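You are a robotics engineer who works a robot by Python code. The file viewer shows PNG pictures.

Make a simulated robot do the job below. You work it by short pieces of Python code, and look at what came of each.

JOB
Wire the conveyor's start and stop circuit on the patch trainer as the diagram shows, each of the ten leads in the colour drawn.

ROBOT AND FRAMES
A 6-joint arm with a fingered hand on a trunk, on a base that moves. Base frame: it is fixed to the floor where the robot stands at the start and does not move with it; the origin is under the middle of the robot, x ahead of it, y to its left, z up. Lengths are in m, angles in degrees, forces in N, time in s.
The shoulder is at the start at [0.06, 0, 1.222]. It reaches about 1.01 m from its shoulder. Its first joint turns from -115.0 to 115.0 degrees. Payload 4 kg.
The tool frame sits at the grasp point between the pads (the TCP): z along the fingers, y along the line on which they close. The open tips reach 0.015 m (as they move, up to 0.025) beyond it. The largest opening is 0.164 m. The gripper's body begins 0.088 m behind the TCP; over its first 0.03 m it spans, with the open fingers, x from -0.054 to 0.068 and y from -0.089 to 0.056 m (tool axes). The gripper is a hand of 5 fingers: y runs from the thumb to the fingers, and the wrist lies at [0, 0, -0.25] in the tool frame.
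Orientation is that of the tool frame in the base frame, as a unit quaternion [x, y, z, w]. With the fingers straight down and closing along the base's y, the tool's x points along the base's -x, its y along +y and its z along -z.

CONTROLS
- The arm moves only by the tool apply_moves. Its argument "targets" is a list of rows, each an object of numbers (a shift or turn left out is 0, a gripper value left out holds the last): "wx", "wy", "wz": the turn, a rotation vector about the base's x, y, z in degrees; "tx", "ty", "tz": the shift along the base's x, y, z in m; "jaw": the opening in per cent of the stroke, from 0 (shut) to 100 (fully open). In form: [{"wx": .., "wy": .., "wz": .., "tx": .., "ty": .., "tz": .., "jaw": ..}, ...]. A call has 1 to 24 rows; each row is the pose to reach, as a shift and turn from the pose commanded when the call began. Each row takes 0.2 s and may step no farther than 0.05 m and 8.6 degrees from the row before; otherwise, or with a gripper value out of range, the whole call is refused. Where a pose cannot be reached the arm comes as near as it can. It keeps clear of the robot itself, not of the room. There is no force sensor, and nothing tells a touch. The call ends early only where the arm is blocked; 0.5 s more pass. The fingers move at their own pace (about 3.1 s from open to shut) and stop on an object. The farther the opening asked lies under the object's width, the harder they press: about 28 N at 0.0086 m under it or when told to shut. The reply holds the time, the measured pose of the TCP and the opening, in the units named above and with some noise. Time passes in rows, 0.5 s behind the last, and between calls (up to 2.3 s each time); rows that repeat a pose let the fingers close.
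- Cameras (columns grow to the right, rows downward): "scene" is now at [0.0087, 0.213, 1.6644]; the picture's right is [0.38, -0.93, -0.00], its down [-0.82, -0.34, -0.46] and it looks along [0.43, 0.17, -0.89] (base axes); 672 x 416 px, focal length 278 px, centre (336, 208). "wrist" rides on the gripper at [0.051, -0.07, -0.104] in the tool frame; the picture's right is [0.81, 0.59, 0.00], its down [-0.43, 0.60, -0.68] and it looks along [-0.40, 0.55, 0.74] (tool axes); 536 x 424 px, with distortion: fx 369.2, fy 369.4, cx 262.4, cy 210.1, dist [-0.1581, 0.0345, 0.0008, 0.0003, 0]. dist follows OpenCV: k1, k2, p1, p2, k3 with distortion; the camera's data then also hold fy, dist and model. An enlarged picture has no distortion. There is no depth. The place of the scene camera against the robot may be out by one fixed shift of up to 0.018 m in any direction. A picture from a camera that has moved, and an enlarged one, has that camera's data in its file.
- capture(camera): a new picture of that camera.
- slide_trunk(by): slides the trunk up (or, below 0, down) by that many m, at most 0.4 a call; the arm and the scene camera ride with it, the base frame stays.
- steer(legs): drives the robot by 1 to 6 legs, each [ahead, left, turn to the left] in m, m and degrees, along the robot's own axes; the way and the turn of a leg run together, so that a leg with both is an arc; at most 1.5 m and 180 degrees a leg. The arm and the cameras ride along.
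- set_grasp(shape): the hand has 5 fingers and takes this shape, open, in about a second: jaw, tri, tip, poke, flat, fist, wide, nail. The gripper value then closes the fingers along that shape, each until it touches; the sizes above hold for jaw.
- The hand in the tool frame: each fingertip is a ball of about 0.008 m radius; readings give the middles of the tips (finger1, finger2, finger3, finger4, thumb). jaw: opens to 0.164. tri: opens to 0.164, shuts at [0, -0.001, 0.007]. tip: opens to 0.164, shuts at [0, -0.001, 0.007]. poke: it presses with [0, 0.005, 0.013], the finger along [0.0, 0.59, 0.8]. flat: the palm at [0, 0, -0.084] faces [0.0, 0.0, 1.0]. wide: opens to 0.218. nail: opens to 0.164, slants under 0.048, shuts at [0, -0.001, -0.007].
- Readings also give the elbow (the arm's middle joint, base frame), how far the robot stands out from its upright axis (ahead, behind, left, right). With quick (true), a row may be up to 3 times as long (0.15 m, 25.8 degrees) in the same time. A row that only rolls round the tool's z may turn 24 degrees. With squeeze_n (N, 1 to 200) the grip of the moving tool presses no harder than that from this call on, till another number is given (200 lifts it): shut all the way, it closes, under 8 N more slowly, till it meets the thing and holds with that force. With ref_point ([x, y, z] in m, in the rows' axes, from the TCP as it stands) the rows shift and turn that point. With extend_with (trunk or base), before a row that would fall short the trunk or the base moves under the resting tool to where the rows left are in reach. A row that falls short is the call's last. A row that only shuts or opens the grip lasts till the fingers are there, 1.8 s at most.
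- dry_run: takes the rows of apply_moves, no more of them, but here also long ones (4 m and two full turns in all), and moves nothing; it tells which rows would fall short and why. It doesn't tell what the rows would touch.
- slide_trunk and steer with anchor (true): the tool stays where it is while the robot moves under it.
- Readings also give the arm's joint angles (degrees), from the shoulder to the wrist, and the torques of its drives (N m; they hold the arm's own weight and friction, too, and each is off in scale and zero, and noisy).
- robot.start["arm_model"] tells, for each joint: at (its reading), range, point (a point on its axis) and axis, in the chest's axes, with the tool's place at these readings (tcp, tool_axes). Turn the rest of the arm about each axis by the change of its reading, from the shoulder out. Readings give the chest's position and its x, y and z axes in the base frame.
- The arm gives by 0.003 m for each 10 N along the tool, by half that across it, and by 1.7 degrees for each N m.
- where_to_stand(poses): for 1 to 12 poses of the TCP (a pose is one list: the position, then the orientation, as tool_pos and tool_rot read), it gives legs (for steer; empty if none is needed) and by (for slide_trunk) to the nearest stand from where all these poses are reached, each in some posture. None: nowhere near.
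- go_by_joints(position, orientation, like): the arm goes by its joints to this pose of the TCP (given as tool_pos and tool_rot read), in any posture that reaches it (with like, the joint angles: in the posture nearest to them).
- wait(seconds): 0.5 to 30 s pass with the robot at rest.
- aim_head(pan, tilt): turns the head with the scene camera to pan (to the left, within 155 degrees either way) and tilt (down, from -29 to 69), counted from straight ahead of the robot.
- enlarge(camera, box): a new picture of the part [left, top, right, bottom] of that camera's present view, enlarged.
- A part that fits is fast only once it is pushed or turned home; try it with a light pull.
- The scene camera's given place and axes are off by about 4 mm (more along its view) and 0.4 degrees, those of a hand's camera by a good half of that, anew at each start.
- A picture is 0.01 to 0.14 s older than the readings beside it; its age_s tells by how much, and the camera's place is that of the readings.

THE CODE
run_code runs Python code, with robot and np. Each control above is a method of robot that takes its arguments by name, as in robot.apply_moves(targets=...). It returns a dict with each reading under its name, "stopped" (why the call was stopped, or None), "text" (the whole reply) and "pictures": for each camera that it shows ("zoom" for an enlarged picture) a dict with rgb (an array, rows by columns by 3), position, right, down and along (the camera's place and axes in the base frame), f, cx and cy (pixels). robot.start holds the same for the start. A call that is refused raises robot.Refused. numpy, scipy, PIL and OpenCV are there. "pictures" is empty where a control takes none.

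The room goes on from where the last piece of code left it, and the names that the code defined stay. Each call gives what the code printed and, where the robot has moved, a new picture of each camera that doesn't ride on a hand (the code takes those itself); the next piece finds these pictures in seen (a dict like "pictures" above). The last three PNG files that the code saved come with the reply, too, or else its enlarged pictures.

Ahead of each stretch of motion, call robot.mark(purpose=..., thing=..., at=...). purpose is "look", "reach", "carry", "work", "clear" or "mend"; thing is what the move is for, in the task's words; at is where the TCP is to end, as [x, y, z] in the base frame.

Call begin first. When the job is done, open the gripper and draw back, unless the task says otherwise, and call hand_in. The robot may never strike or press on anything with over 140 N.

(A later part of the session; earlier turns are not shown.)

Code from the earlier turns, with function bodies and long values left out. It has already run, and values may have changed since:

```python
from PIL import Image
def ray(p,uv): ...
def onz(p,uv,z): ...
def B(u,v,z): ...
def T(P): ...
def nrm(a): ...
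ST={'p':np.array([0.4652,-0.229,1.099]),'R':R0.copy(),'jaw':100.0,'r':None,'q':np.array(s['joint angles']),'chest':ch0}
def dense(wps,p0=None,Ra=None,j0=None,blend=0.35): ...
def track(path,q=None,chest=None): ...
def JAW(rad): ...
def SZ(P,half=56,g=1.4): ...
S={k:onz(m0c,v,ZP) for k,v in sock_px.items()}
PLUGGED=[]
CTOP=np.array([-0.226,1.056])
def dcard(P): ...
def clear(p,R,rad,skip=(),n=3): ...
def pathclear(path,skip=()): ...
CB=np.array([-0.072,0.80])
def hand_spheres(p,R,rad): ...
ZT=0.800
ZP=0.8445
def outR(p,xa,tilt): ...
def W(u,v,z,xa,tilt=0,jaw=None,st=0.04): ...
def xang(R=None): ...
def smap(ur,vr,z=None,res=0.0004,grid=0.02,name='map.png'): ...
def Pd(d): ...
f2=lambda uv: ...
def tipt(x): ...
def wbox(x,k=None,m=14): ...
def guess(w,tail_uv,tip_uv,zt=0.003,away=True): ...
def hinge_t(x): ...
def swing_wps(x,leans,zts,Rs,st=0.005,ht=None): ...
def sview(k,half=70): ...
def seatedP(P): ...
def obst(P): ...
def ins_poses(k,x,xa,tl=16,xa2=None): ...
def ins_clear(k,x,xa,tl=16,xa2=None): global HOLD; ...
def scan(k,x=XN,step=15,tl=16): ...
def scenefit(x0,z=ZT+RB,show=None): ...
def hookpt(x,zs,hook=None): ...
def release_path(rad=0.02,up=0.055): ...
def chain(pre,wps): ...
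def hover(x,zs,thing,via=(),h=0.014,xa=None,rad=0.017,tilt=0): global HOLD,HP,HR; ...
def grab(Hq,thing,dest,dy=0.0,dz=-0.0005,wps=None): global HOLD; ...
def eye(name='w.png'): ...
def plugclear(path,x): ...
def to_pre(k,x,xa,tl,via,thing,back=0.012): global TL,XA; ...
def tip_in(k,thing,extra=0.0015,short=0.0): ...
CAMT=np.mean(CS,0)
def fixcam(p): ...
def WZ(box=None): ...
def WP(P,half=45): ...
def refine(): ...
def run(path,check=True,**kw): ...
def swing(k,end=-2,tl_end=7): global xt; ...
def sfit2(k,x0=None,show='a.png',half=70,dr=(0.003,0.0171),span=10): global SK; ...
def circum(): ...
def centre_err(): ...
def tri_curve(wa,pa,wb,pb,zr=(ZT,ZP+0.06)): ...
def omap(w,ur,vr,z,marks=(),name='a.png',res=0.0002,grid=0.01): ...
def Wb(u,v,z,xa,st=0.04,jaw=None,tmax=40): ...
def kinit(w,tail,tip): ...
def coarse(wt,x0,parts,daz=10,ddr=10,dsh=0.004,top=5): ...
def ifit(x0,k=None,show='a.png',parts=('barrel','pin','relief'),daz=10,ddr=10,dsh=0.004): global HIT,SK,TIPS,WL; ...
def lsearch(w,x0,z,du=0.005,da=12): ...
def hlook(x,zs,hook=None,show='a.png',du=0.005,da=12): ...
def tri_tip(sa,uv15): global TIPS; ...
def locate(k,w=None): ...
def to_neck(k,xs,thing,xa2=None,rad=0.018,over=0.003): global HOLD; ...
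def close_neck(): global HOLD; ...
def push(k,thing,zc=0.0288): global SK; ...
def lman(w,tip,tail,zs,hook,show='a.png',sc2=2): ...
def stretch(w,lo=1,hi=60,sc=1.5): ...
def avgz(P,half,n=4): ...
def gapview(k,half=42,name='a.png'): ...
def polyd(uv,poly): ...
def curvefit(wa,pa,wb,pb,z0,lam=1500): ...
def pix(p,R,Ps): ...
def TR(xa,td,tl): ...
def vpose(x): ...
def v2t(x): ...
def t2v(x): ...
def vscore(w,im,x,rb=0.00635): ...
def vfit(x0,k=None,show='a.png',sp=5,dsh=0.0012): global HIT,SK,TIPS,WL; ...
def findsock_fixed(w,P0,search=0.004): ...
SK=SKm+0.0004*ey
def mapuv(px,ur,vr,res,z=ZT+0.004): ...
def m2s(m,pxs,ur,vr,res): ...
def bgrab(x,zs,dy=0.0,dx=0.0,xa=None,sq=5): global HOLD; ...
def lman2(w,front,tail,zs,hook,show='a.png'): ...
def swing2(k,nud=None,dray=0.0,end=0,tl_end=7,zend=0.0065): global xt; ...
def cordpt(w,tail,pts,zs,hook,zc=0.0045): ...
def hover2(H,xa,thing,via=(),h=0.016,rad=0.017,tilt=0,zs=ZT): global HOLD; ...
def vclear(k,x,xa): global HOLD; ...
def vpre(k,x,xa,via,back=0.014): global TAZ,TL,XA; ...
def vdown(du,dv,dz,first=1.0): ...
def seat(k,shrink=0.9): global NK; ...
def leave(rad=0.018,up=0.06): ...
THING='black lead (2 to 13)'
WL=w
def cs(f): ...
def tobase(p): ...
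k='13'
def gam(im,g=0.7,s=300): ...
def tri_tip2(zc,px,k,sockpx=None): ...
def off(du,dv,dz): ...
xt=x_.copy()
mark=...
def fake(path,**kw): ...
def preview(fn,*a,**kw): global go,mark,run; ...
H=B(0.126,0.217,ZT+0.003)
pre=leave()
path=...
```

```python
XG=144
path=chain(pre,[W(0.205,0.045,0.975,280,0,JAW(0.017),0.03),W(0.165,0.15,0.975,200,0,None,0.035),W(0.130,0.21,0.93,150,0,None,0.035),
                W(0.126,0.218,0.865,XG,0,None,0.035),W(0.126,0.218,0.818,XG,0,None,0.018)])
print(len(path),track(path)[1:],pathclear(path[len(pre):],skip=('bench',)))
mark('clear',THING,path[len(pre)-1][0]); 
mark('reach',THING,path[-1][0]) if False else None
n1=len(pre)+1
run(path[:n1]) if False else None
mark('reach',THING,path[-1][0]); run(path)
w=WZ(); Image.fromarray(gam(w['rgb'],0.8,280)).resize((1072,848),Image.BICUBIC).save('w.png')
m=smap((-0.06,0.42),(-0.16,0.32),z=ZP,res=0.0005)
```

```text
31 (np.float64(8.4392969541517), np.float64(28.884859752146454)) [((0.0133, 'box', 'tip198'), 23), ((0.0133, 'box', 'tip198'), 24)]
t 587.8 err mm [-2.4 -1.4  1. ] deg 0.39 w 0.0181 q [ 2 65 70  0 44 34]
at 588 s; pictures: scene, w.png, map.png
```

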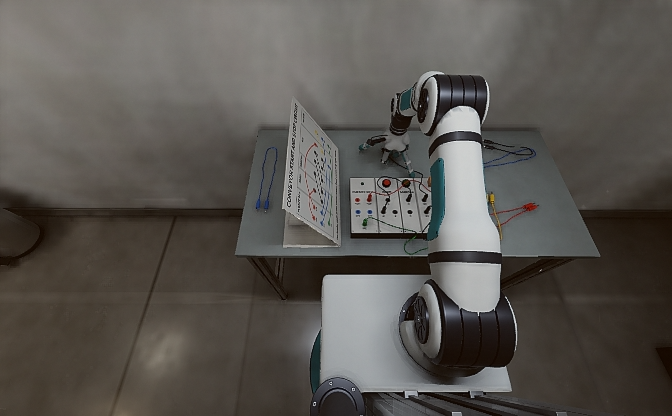

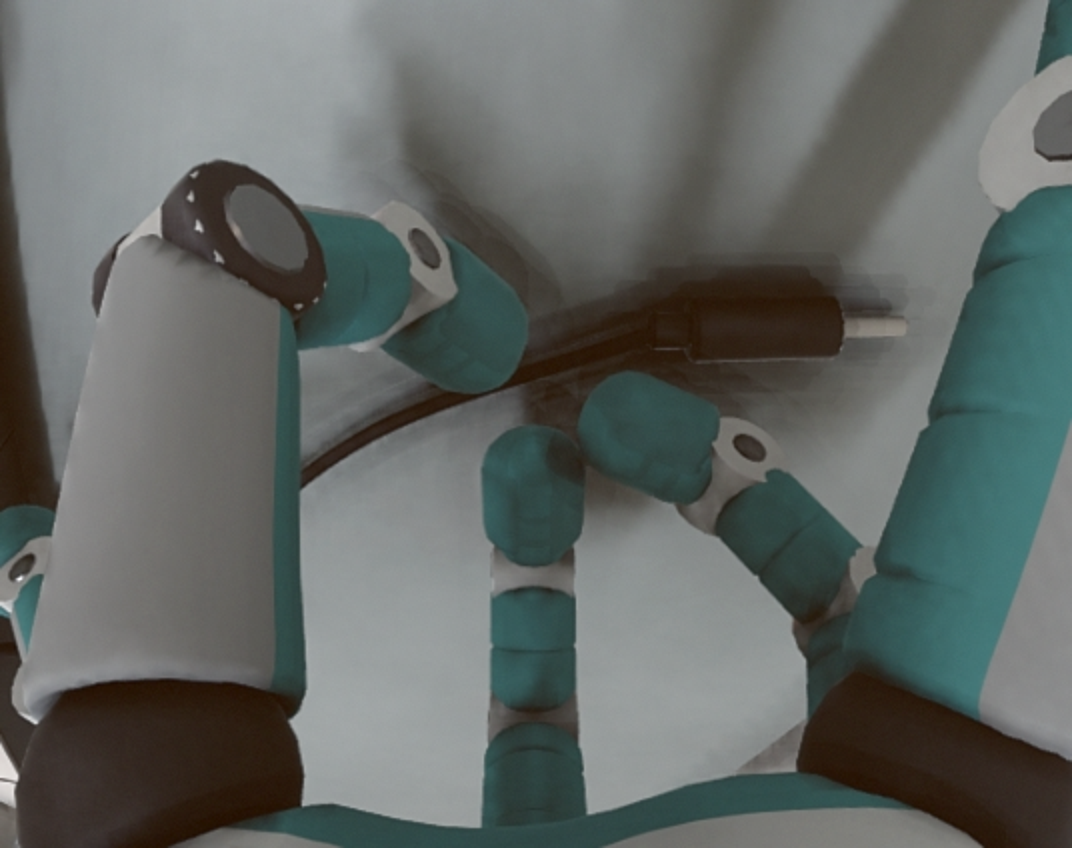

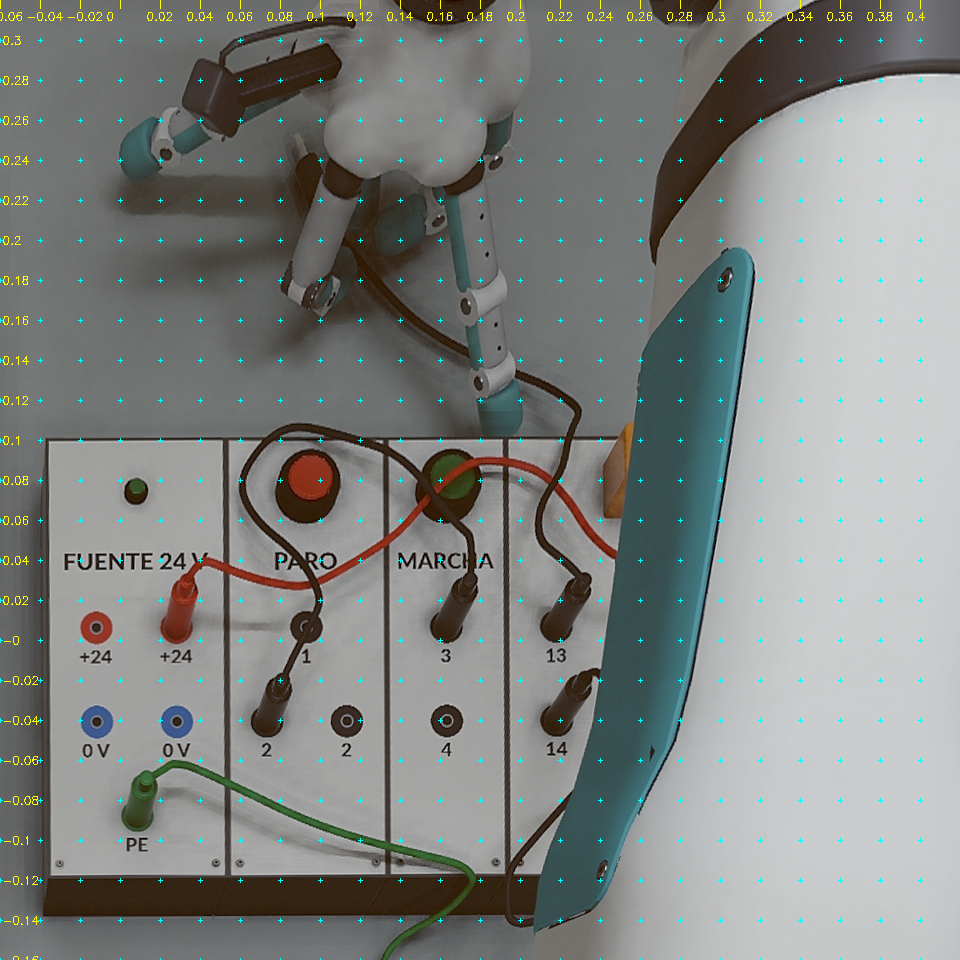

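```python
xg,Hq=lman(w,(907,325),(650,330),ZT,0.0355)
H,a=cordpt(w,(650,330),[(600,345),(550,364),(515,379),(450,401),(400,419)],ZT,0.0355)
print(T(H),a,T(Hq), np.round(ST['Rm'].T@(H-ST['pm'])*1000,1))
im=stretch(w,sc=2)
print(type(im))
rgb=w['rgb'].astype(float).mean(2)[130:230,190:470]; Image.fromarray(np.clip((rgb-15)*4,0,255).astype(np.uint8)).resize((1120,400),Image.BICUBIC).save('b.png')
```

```text
len 52.7
plug [  0.1053   0.2579 110.3664] [  0.1054   0.2573 109.7206] sc 0.43 hook in tool [-3.4 -6.4 16. ] rear in tool [25.9 13.6 12.8]
hook [0.1329 0.2175 0.803 ] cord dir 135 s [ 8. 18. 30. 38. 53. 66.] in tool [-7.1  6.2 16. ]
[0.1329 0.2175 0.803 ] 135.29650358180484 [0.1225 0.2095 0.803 ] [-7.1  6.2 16. ]
<class 'numpy.ndarray'>
at 588 s; pictures: a.png, b.png
```

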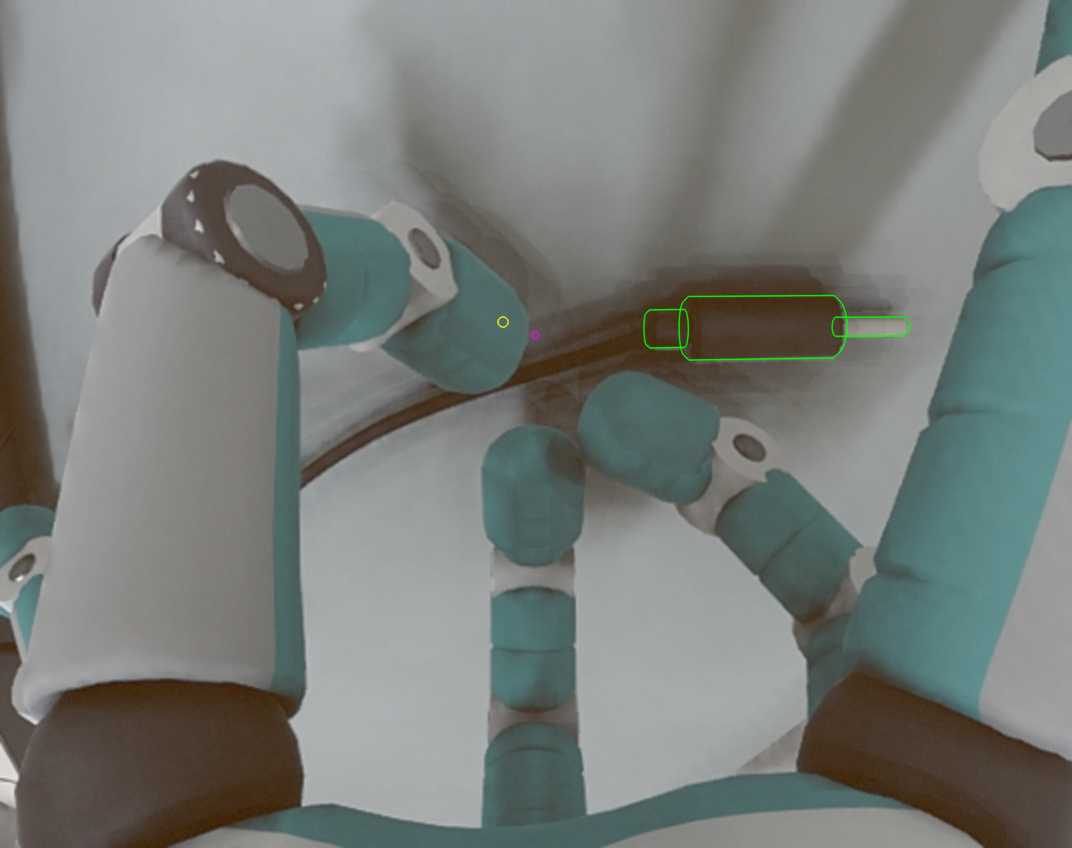

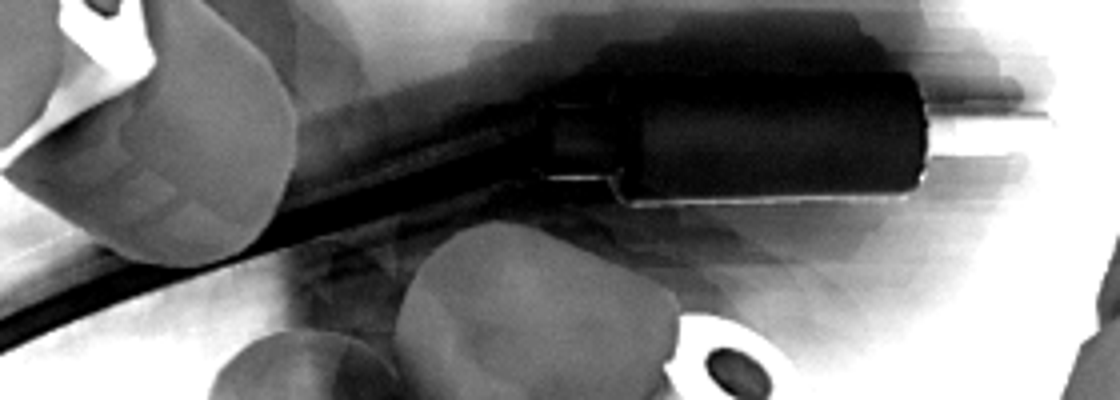

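```python
xty=np.array([0.0215,0.0,0.016,48,5.]); 
print(xt)
TAZ=5
for xa in range(130,331,10):
    try: print(xa, ins_clear('2R',xty,xa,12))
    except Exception as e: print(xa,e)
```

```text
[  0.0199  -0.0073   0.0129  51.1894 -11.8235]
130 ((-0.0083, 'plug +24R', 'tip-18', 5), 18)
140 ((-0.0017, 'plug +24R', 'tip-18', 5), 18)
150 ((0.0024, 'plug 2L', 'tip-18', 0), 18)
160 ((0.0064, 'plug 2L', 'tip-18', 0), 18)
170 ((0.0123, 'plug 2L', 'tip-18', 0), 18)
180 ((0.0001, 'plug PEL', 'tip-18', 6), 18)
190 ((-0.0021, 'plug PEL', 'tip-18', 6), 18)
200 ((-0.0066, 'plug 14', 'tip198', 5), 18)
210 ((0.0073, 'plug 14', 'tip198', 5), 18)
220 ((-0.0033, 'plug 13', 'tip198', 6), 17)
230 ((0.0008, 'plug 2L', 'f54', 7), 17)
240 ((-0.0001, 'plug 2L', 'f54', 7), 17)
250 ((0.0014, 'plug 2L', 'f54', 7), 17)
260 ((0.0047, 'plug 2L', 'f54', 7), 17)
270 ((0.0091, 'plug 2L', 'f54', 7), 17)
280 ((0.0082, 'plug 2L', 'f126', 7), 17)
290 ((0.0031, 'plug 2L', 'f126', 7), 17)
300 ((-0.001, 'plug 2L', 'f126', 7), 17)
310 ((-0.0028, 'plug 2L', 'f126', 7), 14)
320 ((-0.0015, 'plug 2L', 'f126', 7), 10)
330 ((0.0023, 'plug 2L', 'f126', 7), 3)
at 588 s; pictures: none, as the robot has not moved
```

```python
k='2R'
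wps=[W(0.14,0.20,0.90,150,0,None,0.025),W(0.145,0.15,0.97,185,0,None,0.03),W(0.13,0.085,0.99,232,0,None,0.03)]
pth=dense(wps,p0=B(0.133,0.2175,0.843)); print(track(pth)[1:],pathclear(pth))
grab(H,THING,wps[-1][0],wps=wps)
w=eye()
```

```text
(np.float64(7.916093080702268), np.float64(33.42844019580084)) [((0.0268, 'box', 'tip198'), 0), ((0.0338, 'relay', 'tip198'), 1)]
t 590.1 err mm [-0.7 -1.3  1.4] deg 0.45 w 0.0002 q [ 3 68 68  0 44 33]
tips r [116.8   6.7   6.9 118.4   7.8] az [ -18.    35.8  147.5 -161.7  -84.9] z [-10.1  -3.9  -4.5 -10.2  -4.7] tcp [0.1346 0.2176 0.8039] tq [-1.19, -35.07, -0.15, -7.16]
t 594.5 err mm [ 0.1 -0.8  0.2] deg 0.42 w 0.0002 q [  3  30 106   0  44 -55]
at 596 s; pictures: scene, w.png
```

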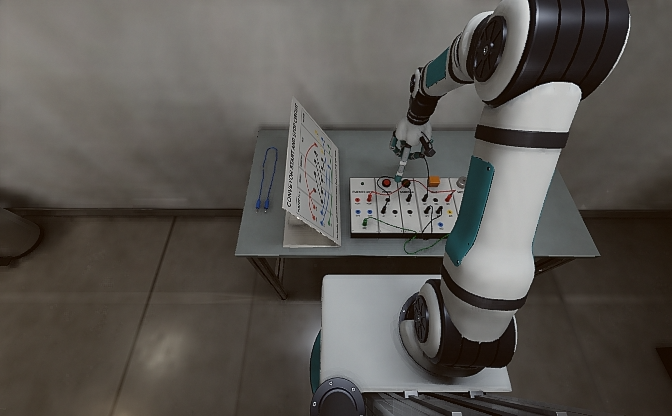

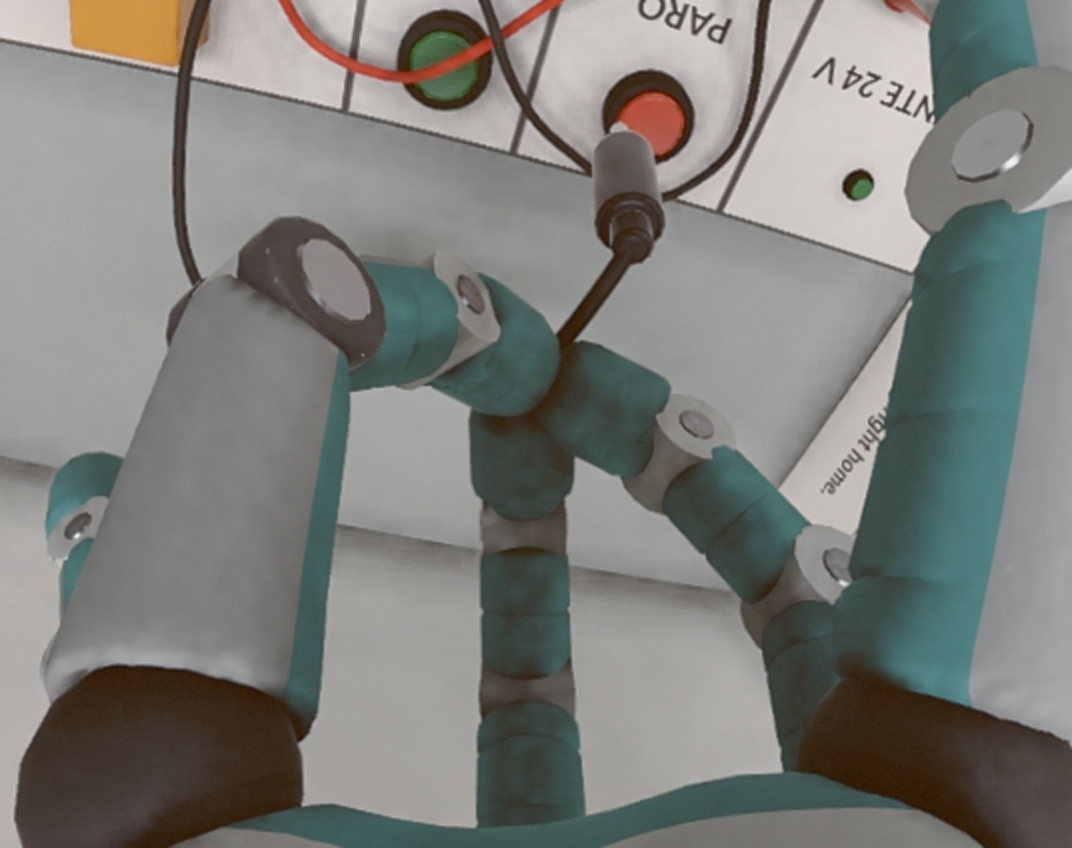

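```python
xt=vfit(guess(w,f2((633,246)),f2((618,126)),0.010,True),sp=6)
print(xt)
for xa in (255,265,272,280,290): print(xa,vclear(k,xt,xa))
```

```text
tail [ 27.3 -10.    8.5] droop,az [87.9 36.6] sc 1.47 lean 2.2 dir -154
[ 0.0273 -0.01    0.0085 87.8699 36.6183]
255 ((0.0035, 'plug 2L', 'f54', 5), 19)
265 ((0.0082, 'plug 2L', 'f54', 5), 19)
272 ((0.0097, 'plug 2L', 'f126', 5), 19)
280 ((0.0059, 'plug 2L', 'f126', 5), 19)
290 ((0.0016, 'plug 2L', 'f126', 5), 19)
at 596 s; pictures: a.png
```

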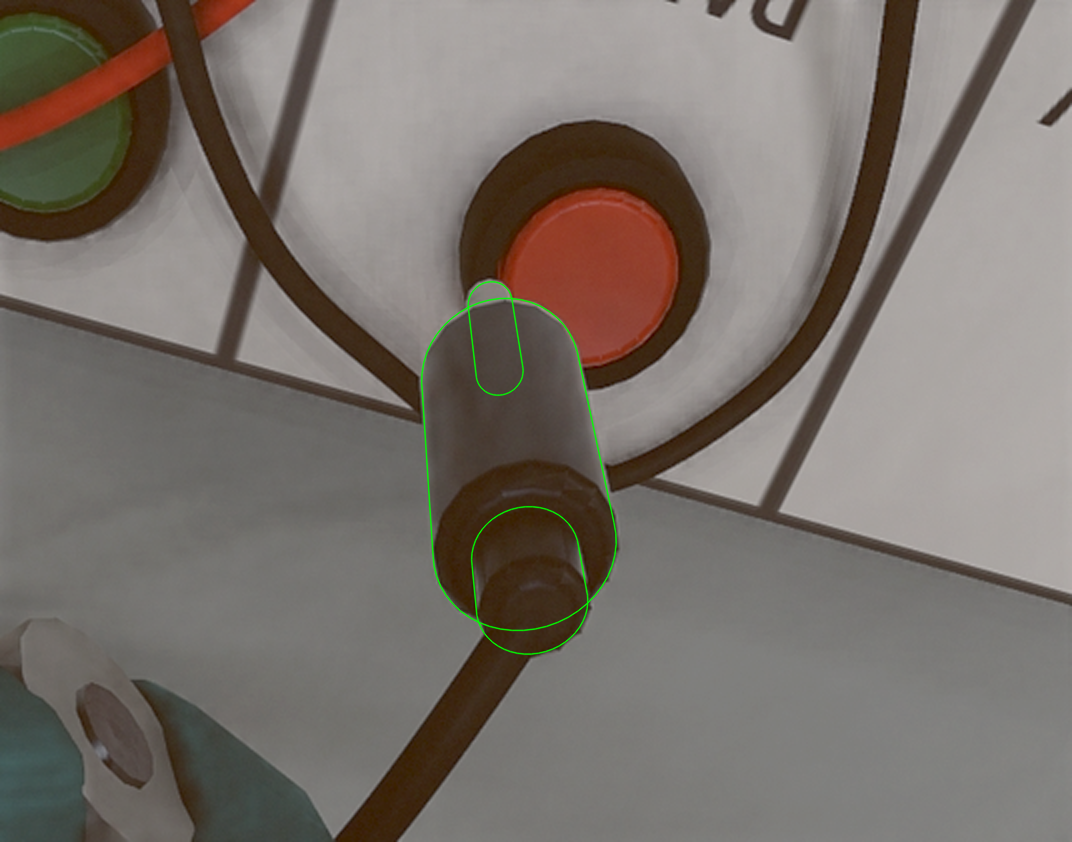

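```python
via=[W(0.112,0.005,0.985,265,0,None,0.03)]
vpre(k,xt,271,via)
xt=vfit(xt,k)
zc=SZ(S[k]+np.array([0,0,0.025]),half=24); Image.fromarray(gam(zc['rgb'])).save('b.png')
```

```text
9 [ 0.109 -0.013  0.92 ] [((0.0308, 'plug 2L', 'tip54'), 8), ((0.0422, 'plug 2L', 'tip54'), 7)] [(0.013, 'box', 8), (0.0265, 'box', 7)] (np.float64(7.036472346986507), np.float64(22.081539147405365))
t 598.3 err mm [ 0.3 -2.8  0.7] deg 0.35 w 0.0002 q [  1  28 125   0  28 -92]
tail [27.2 -8.8 10.2] droop,az [ 88.5 162.2] sc 1.44 lean 1.2 dir 110
 sock off [-1.3  0.2] r 8.13 ok 0.64 | tip-sock [ 6.2 -1.9 14.1] ray hit-sock [ 1.3 -0.2] tcp-sock [-2.7 24.2 76.1]
at 600 s; pictures: scene, a.png, b.png
```

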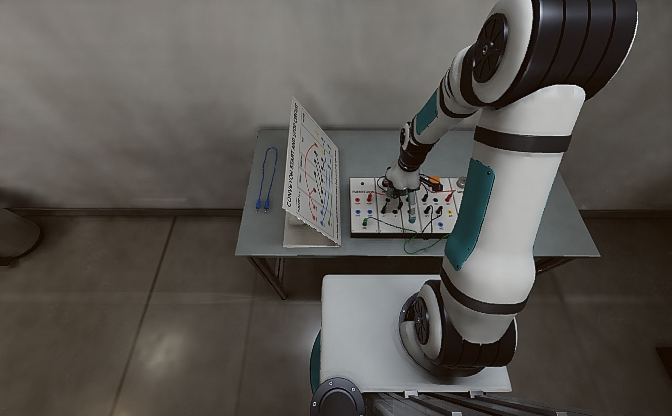

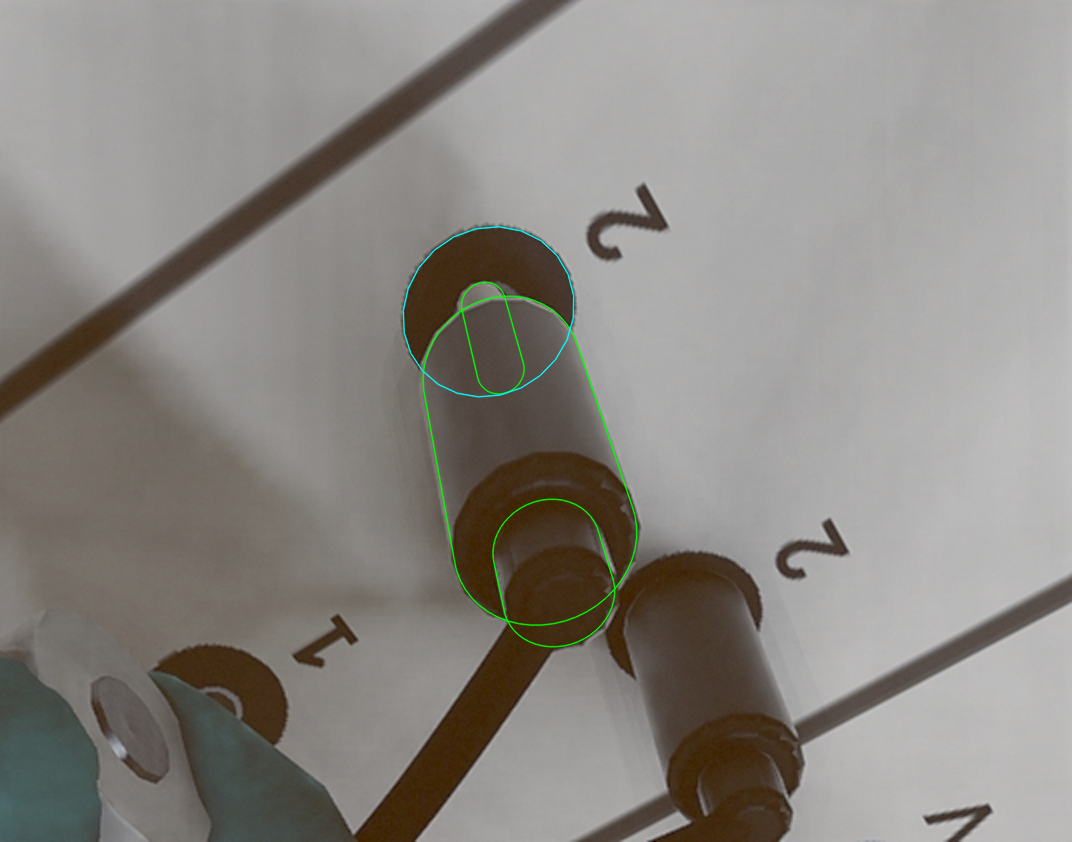

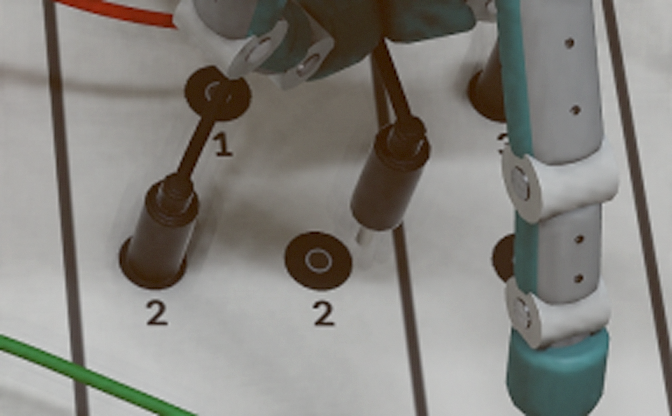

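```python
def tri_tip2(zc,px,k,sockpx=None,apply=True):
    global TIPS
    o1,d1=ray(zc,px)
    if sockpx is not None:
        o1=o1+(S[k]-onz(zc,sockpx,ZP))
    cam=np.array(WL['position']); o2=cam+(S[k]-SK); d2=nrm(TIPS-cam)
    A=np.c_[d1,-d2]; t_,*_=np.linalg.lstsq(A,o2-o1,rcond=None)
    P1=o1+t_[0]*d1; P2=o2+t_[1]*d2; dr_=t_[1]-np.linalg.norm(TIPS-cam)
    print('scene',np.round((T(P1)-T(S[k]))*1000,1),'wrist',np.round((T(P2)-T(S[k]))*1000,1),'dray mm %.1f'%(dr_*1000))
    if apply and abs(dr_)<0.005:
        xt[:3]+=nrm(tipt(xt)-CAMT)*dr_; TIPS=TIPS+d2*dr_
    return dr_
tri_tip2(zc,(364,241),k,(318,259))
tip_in(k,THING,extra=0)
xt=vfit(xt,k)
zc=SZ(S[k]+np.array([0,0,0.012]),half=16); Image.fromarray(gam(zc['rgb'])).save('b.png')
```

```text
scene [ 7.8 -3.5 15.3] wrist [ 6.8 -2.1 15.8] dray mm -1.9
move [ -6.8   2.1 -14.3]
t 601.3 err mm [ 0.5 -0.8 -0.9] deg 0.48 w 0.0002 q [  0  30 124   0  26 -91]
tail [27.4 -9.4  9.2] droop,az [ 87.7 137.9] sc 1.43 lean 2.0 dir 138
 sock off [-0.8 -0.5] r 8.07 ok 0.67 | tip-sock [-1.4  2.9 -0.7] ray hit-sock [-0.5  2.6] tcp-sock [-9.8 29.  60.3]
at 603 s; pictures: scene, a.png, b.png
```

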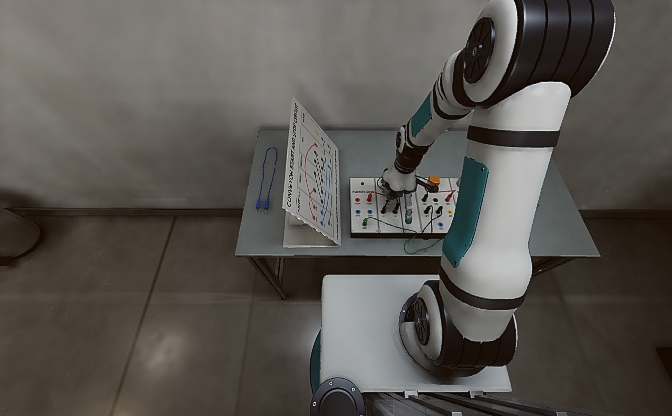

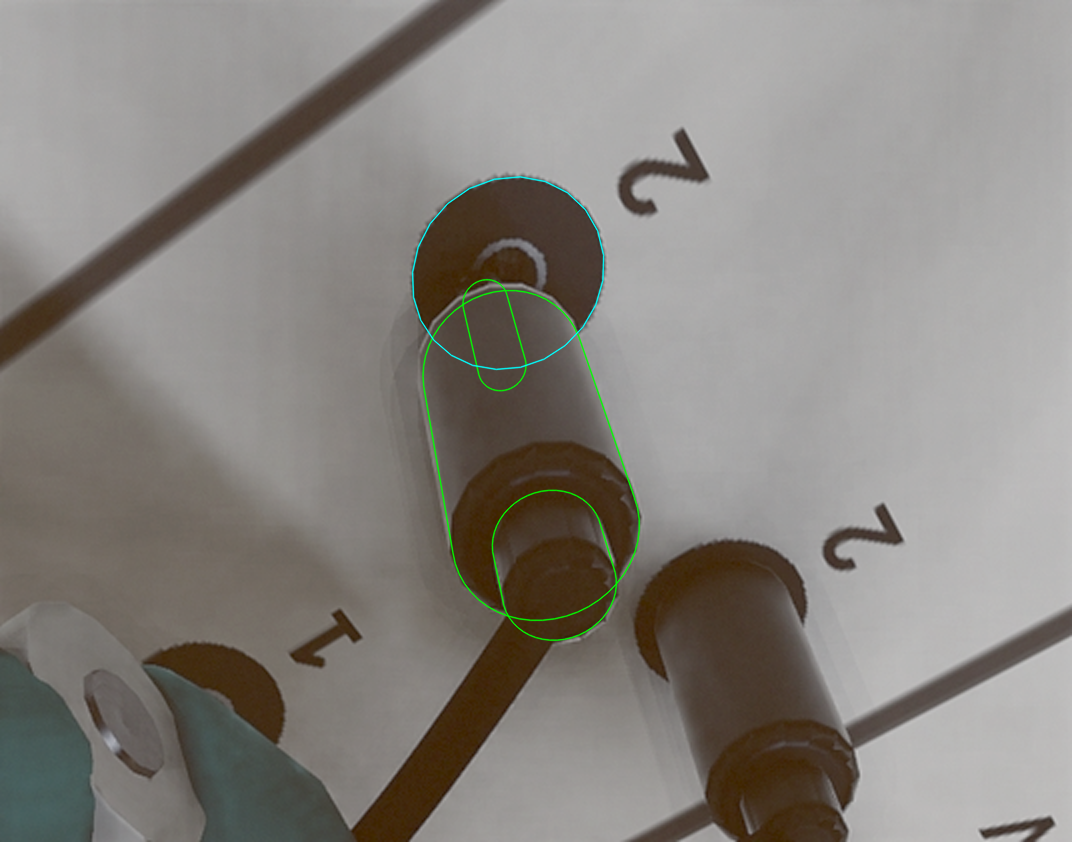

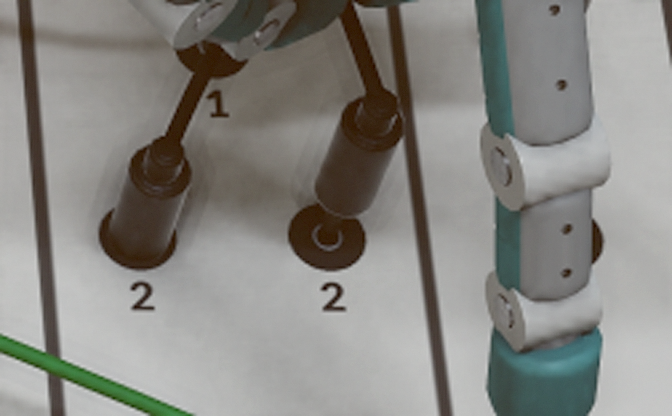

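```python
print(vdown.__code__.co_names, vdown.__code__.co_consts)
vdown(0.4,-2.3,9)
xs=sfit2(k,dr=(0.001,0.012))
zc=SZ(S[k]+np.array([0,0,0.015]),half=18); Image.fromarray(gam(zc['rgb'])).save('b.png')
```

```text
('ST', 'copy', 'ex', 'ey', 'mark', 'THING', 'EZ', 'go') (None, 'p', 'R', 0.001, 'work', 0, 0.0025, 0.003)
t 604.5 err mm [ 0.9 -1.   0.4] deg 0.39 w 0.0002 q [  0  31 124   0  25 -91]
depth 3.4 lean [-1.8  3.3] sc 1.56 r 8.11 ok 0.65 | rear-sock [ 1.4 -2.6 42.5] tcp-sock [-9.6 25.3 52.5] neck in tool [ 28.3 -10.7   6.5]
at 605 s; pictures: scene, a.png, b.png
```

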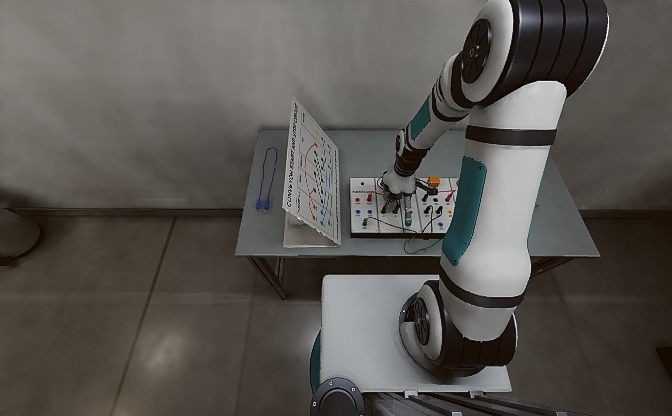

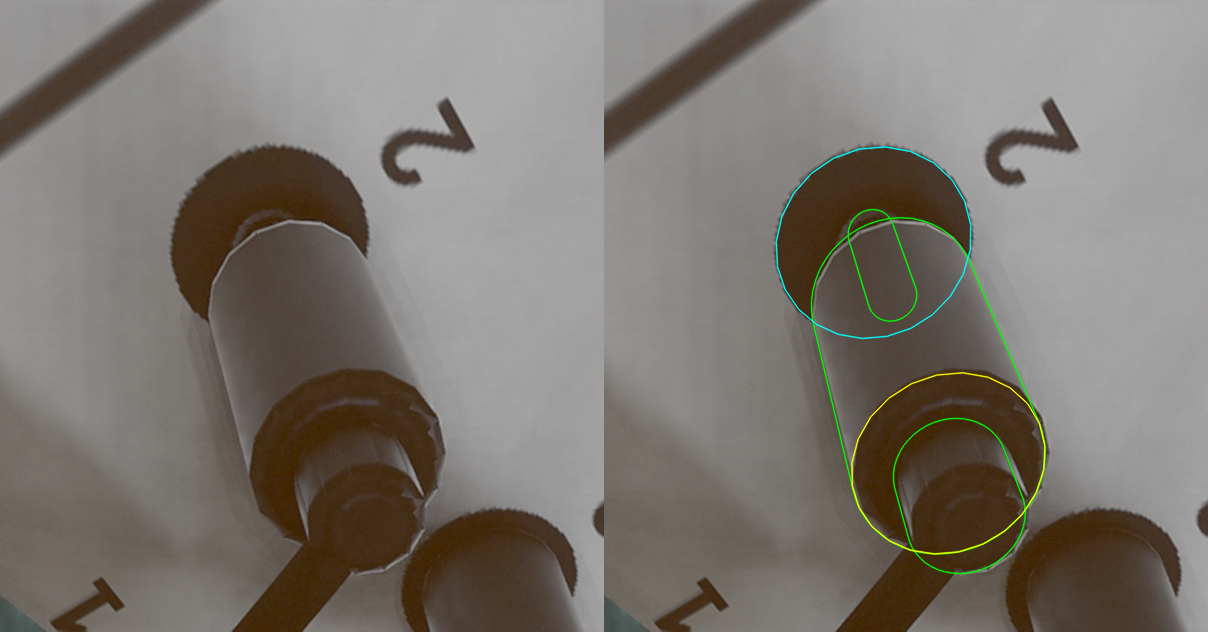

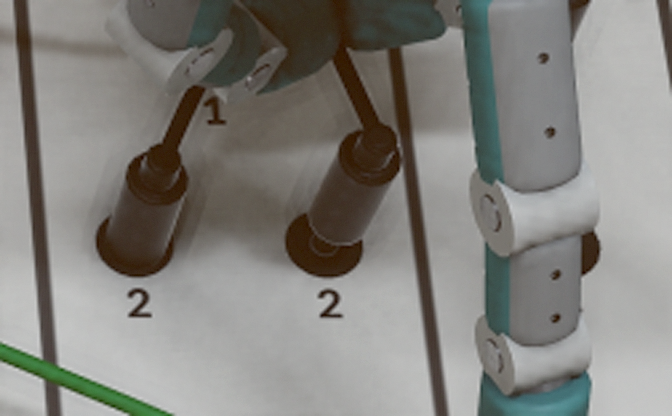

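```python
to_neck(k,xs,THING,over=-0.001)
xs=sfit2(k,dr=(0.002,0.006))
w=eye()
```

```text
t 606.0 err mm [ 0.7 -0.9 -0.5] deg 0.36 w 0.0202 q [  2  30 128   0  22 -92]
depth 3.3 lean [-4.1 -4.2] sc 1.06 r 8.11 ok 0.69 | rear-sock [ 3.3  3.4 42.5] tcp-sock [ 0.4  2.  46.6] neck in tool [-1.6 -3.1  0.5]
at 606 s; pictures: scene, a.png, w.png
```

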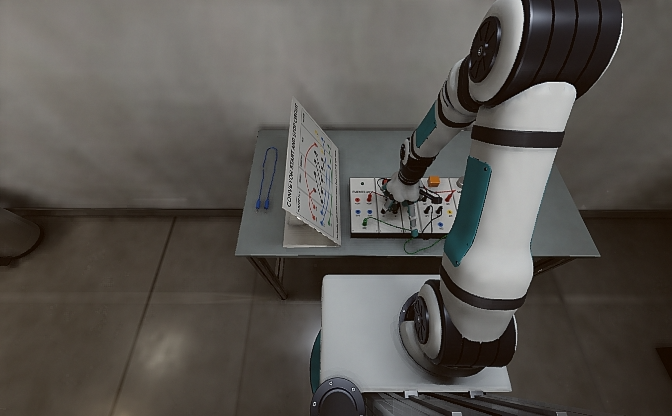

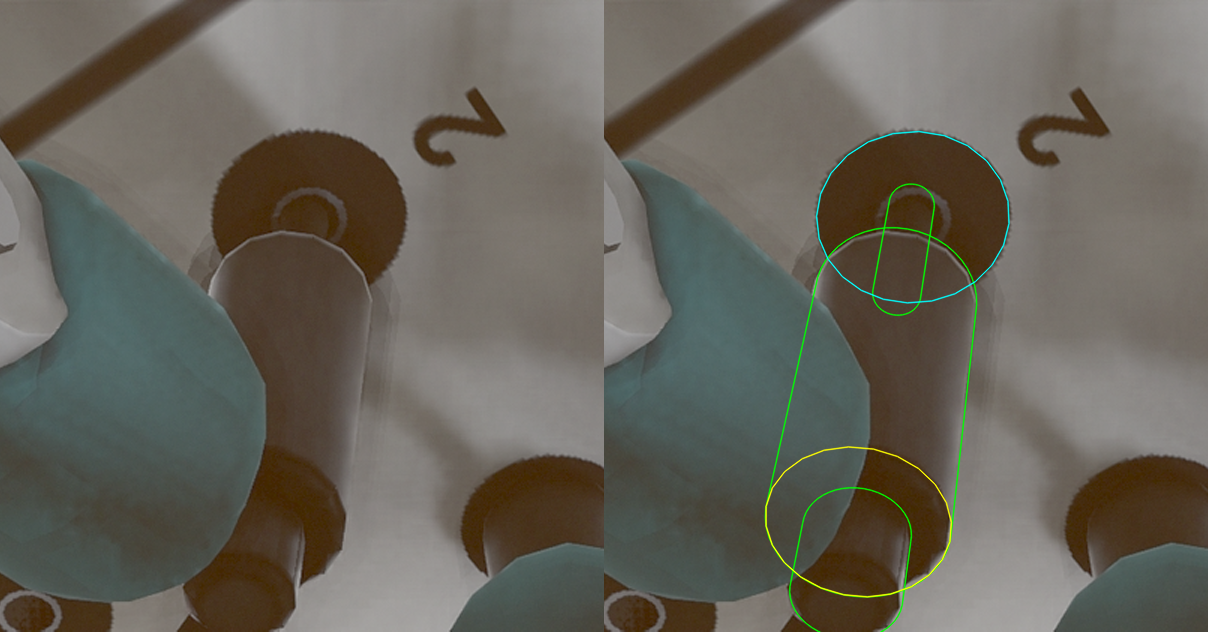

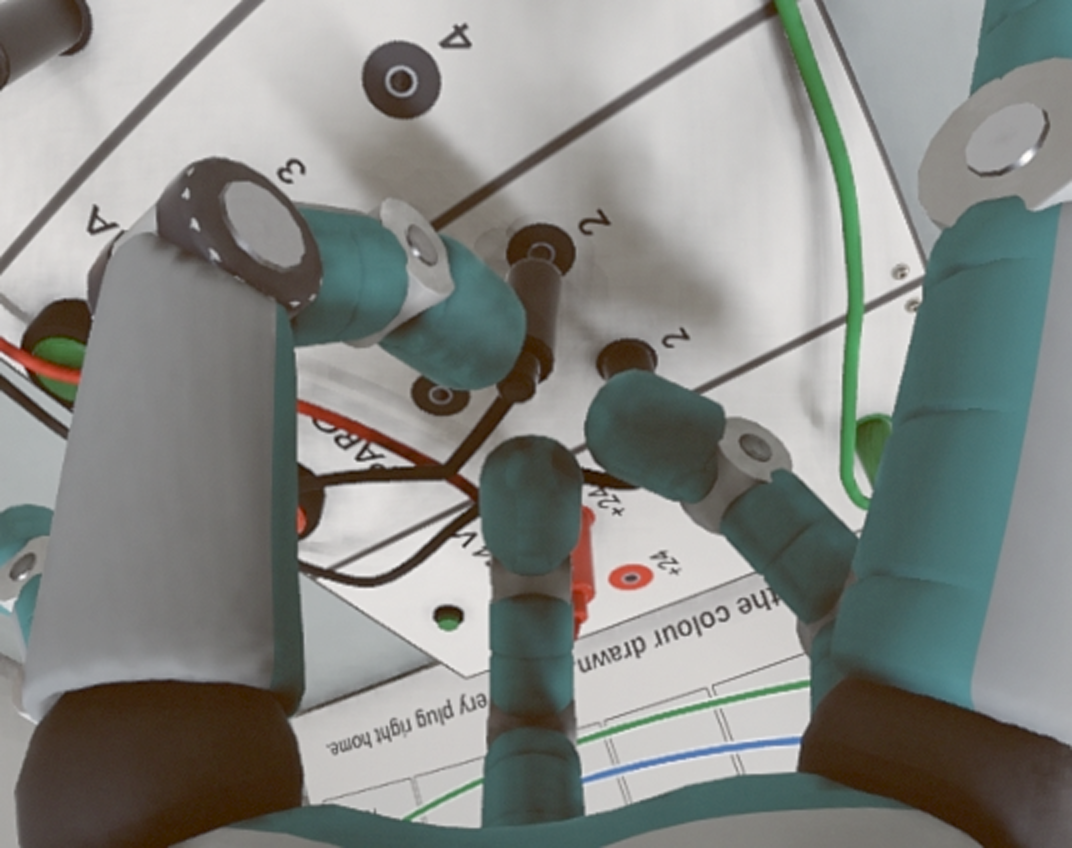

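```python
ok=seat(k); print(ok)
```

```text
t 607.7 err mm [ 0.6 -1.5  1.6] deg 0.37 w 0.0 q [  2  30 128   0  22 -92]
cup [-0.8 -0.3] r 8.6 z -6.1 off socket [3.4 3.4] height 47.5
cup [-0.8 -0.3] r 8.6 z -6.1 off socket [2.9 3.3] height 47.5
t 609.1 err mm [ 0.7 -1.   6.3] deg 0.31 w 0.0 q [  2  32 128   0  20 -92]
cup [-1.4 -0. ] r 8.9 z -6.0 off socket [-0.1  1.1] height 35.1
[0.1 0.1 0. ] 0.008033950260632623 0.6805555555555556
True
at 609 s; pictures: scene, a.png
```

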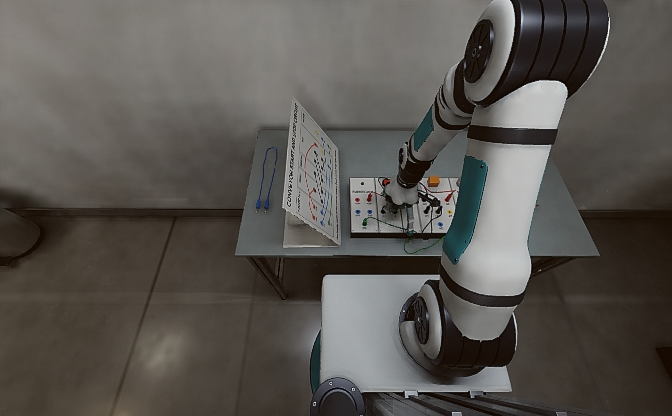

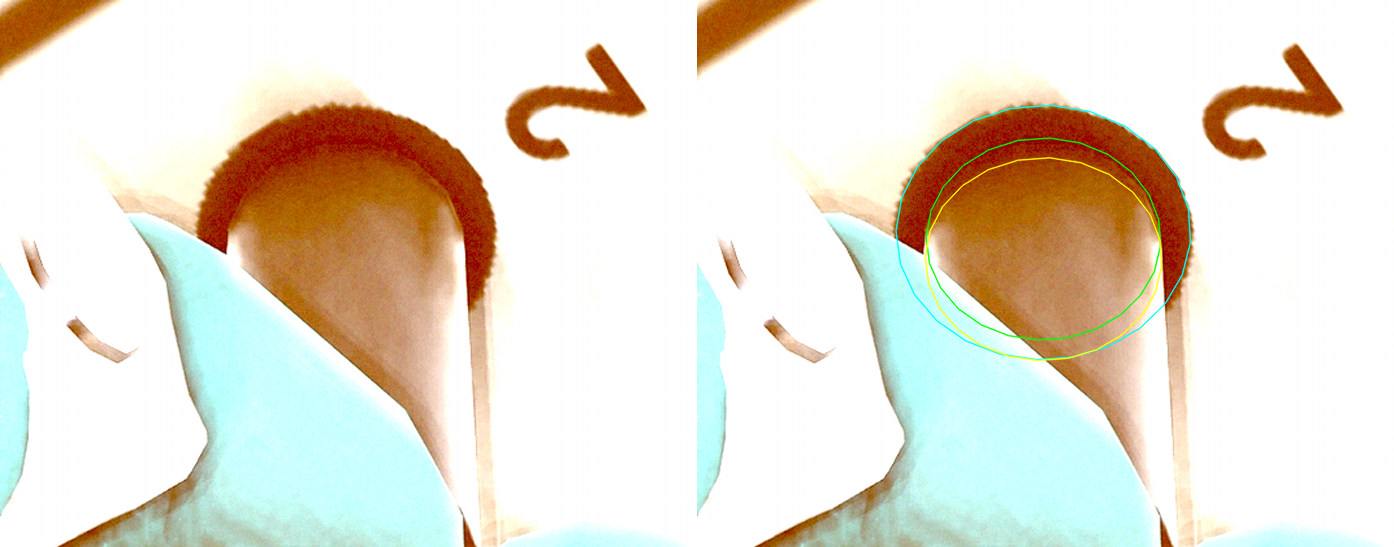

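```python
PLUGGED.append(k); HOLD=False; print(PLUGGED)
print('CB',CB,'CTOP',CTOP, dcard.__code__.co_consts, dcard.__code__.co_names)
m=smap((-0.45,0.03),(-0.2,0.40),z=0.803,res=0.0006,grid=0.05)
m2=smap((-0.41,-0.27),(-0.04,0.14),z=0.804,res=0.0002,grid=0.01,name='b.png')
```

```text
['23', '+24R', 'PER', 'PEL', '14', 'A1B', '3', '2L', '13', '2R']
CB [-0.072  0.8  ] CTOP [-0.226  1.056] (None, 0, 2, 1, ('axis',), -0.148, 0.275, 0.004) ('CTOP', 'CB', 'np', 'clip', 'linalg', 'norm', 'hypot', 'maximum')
at 609 s; pictures: map.png, b.png
```

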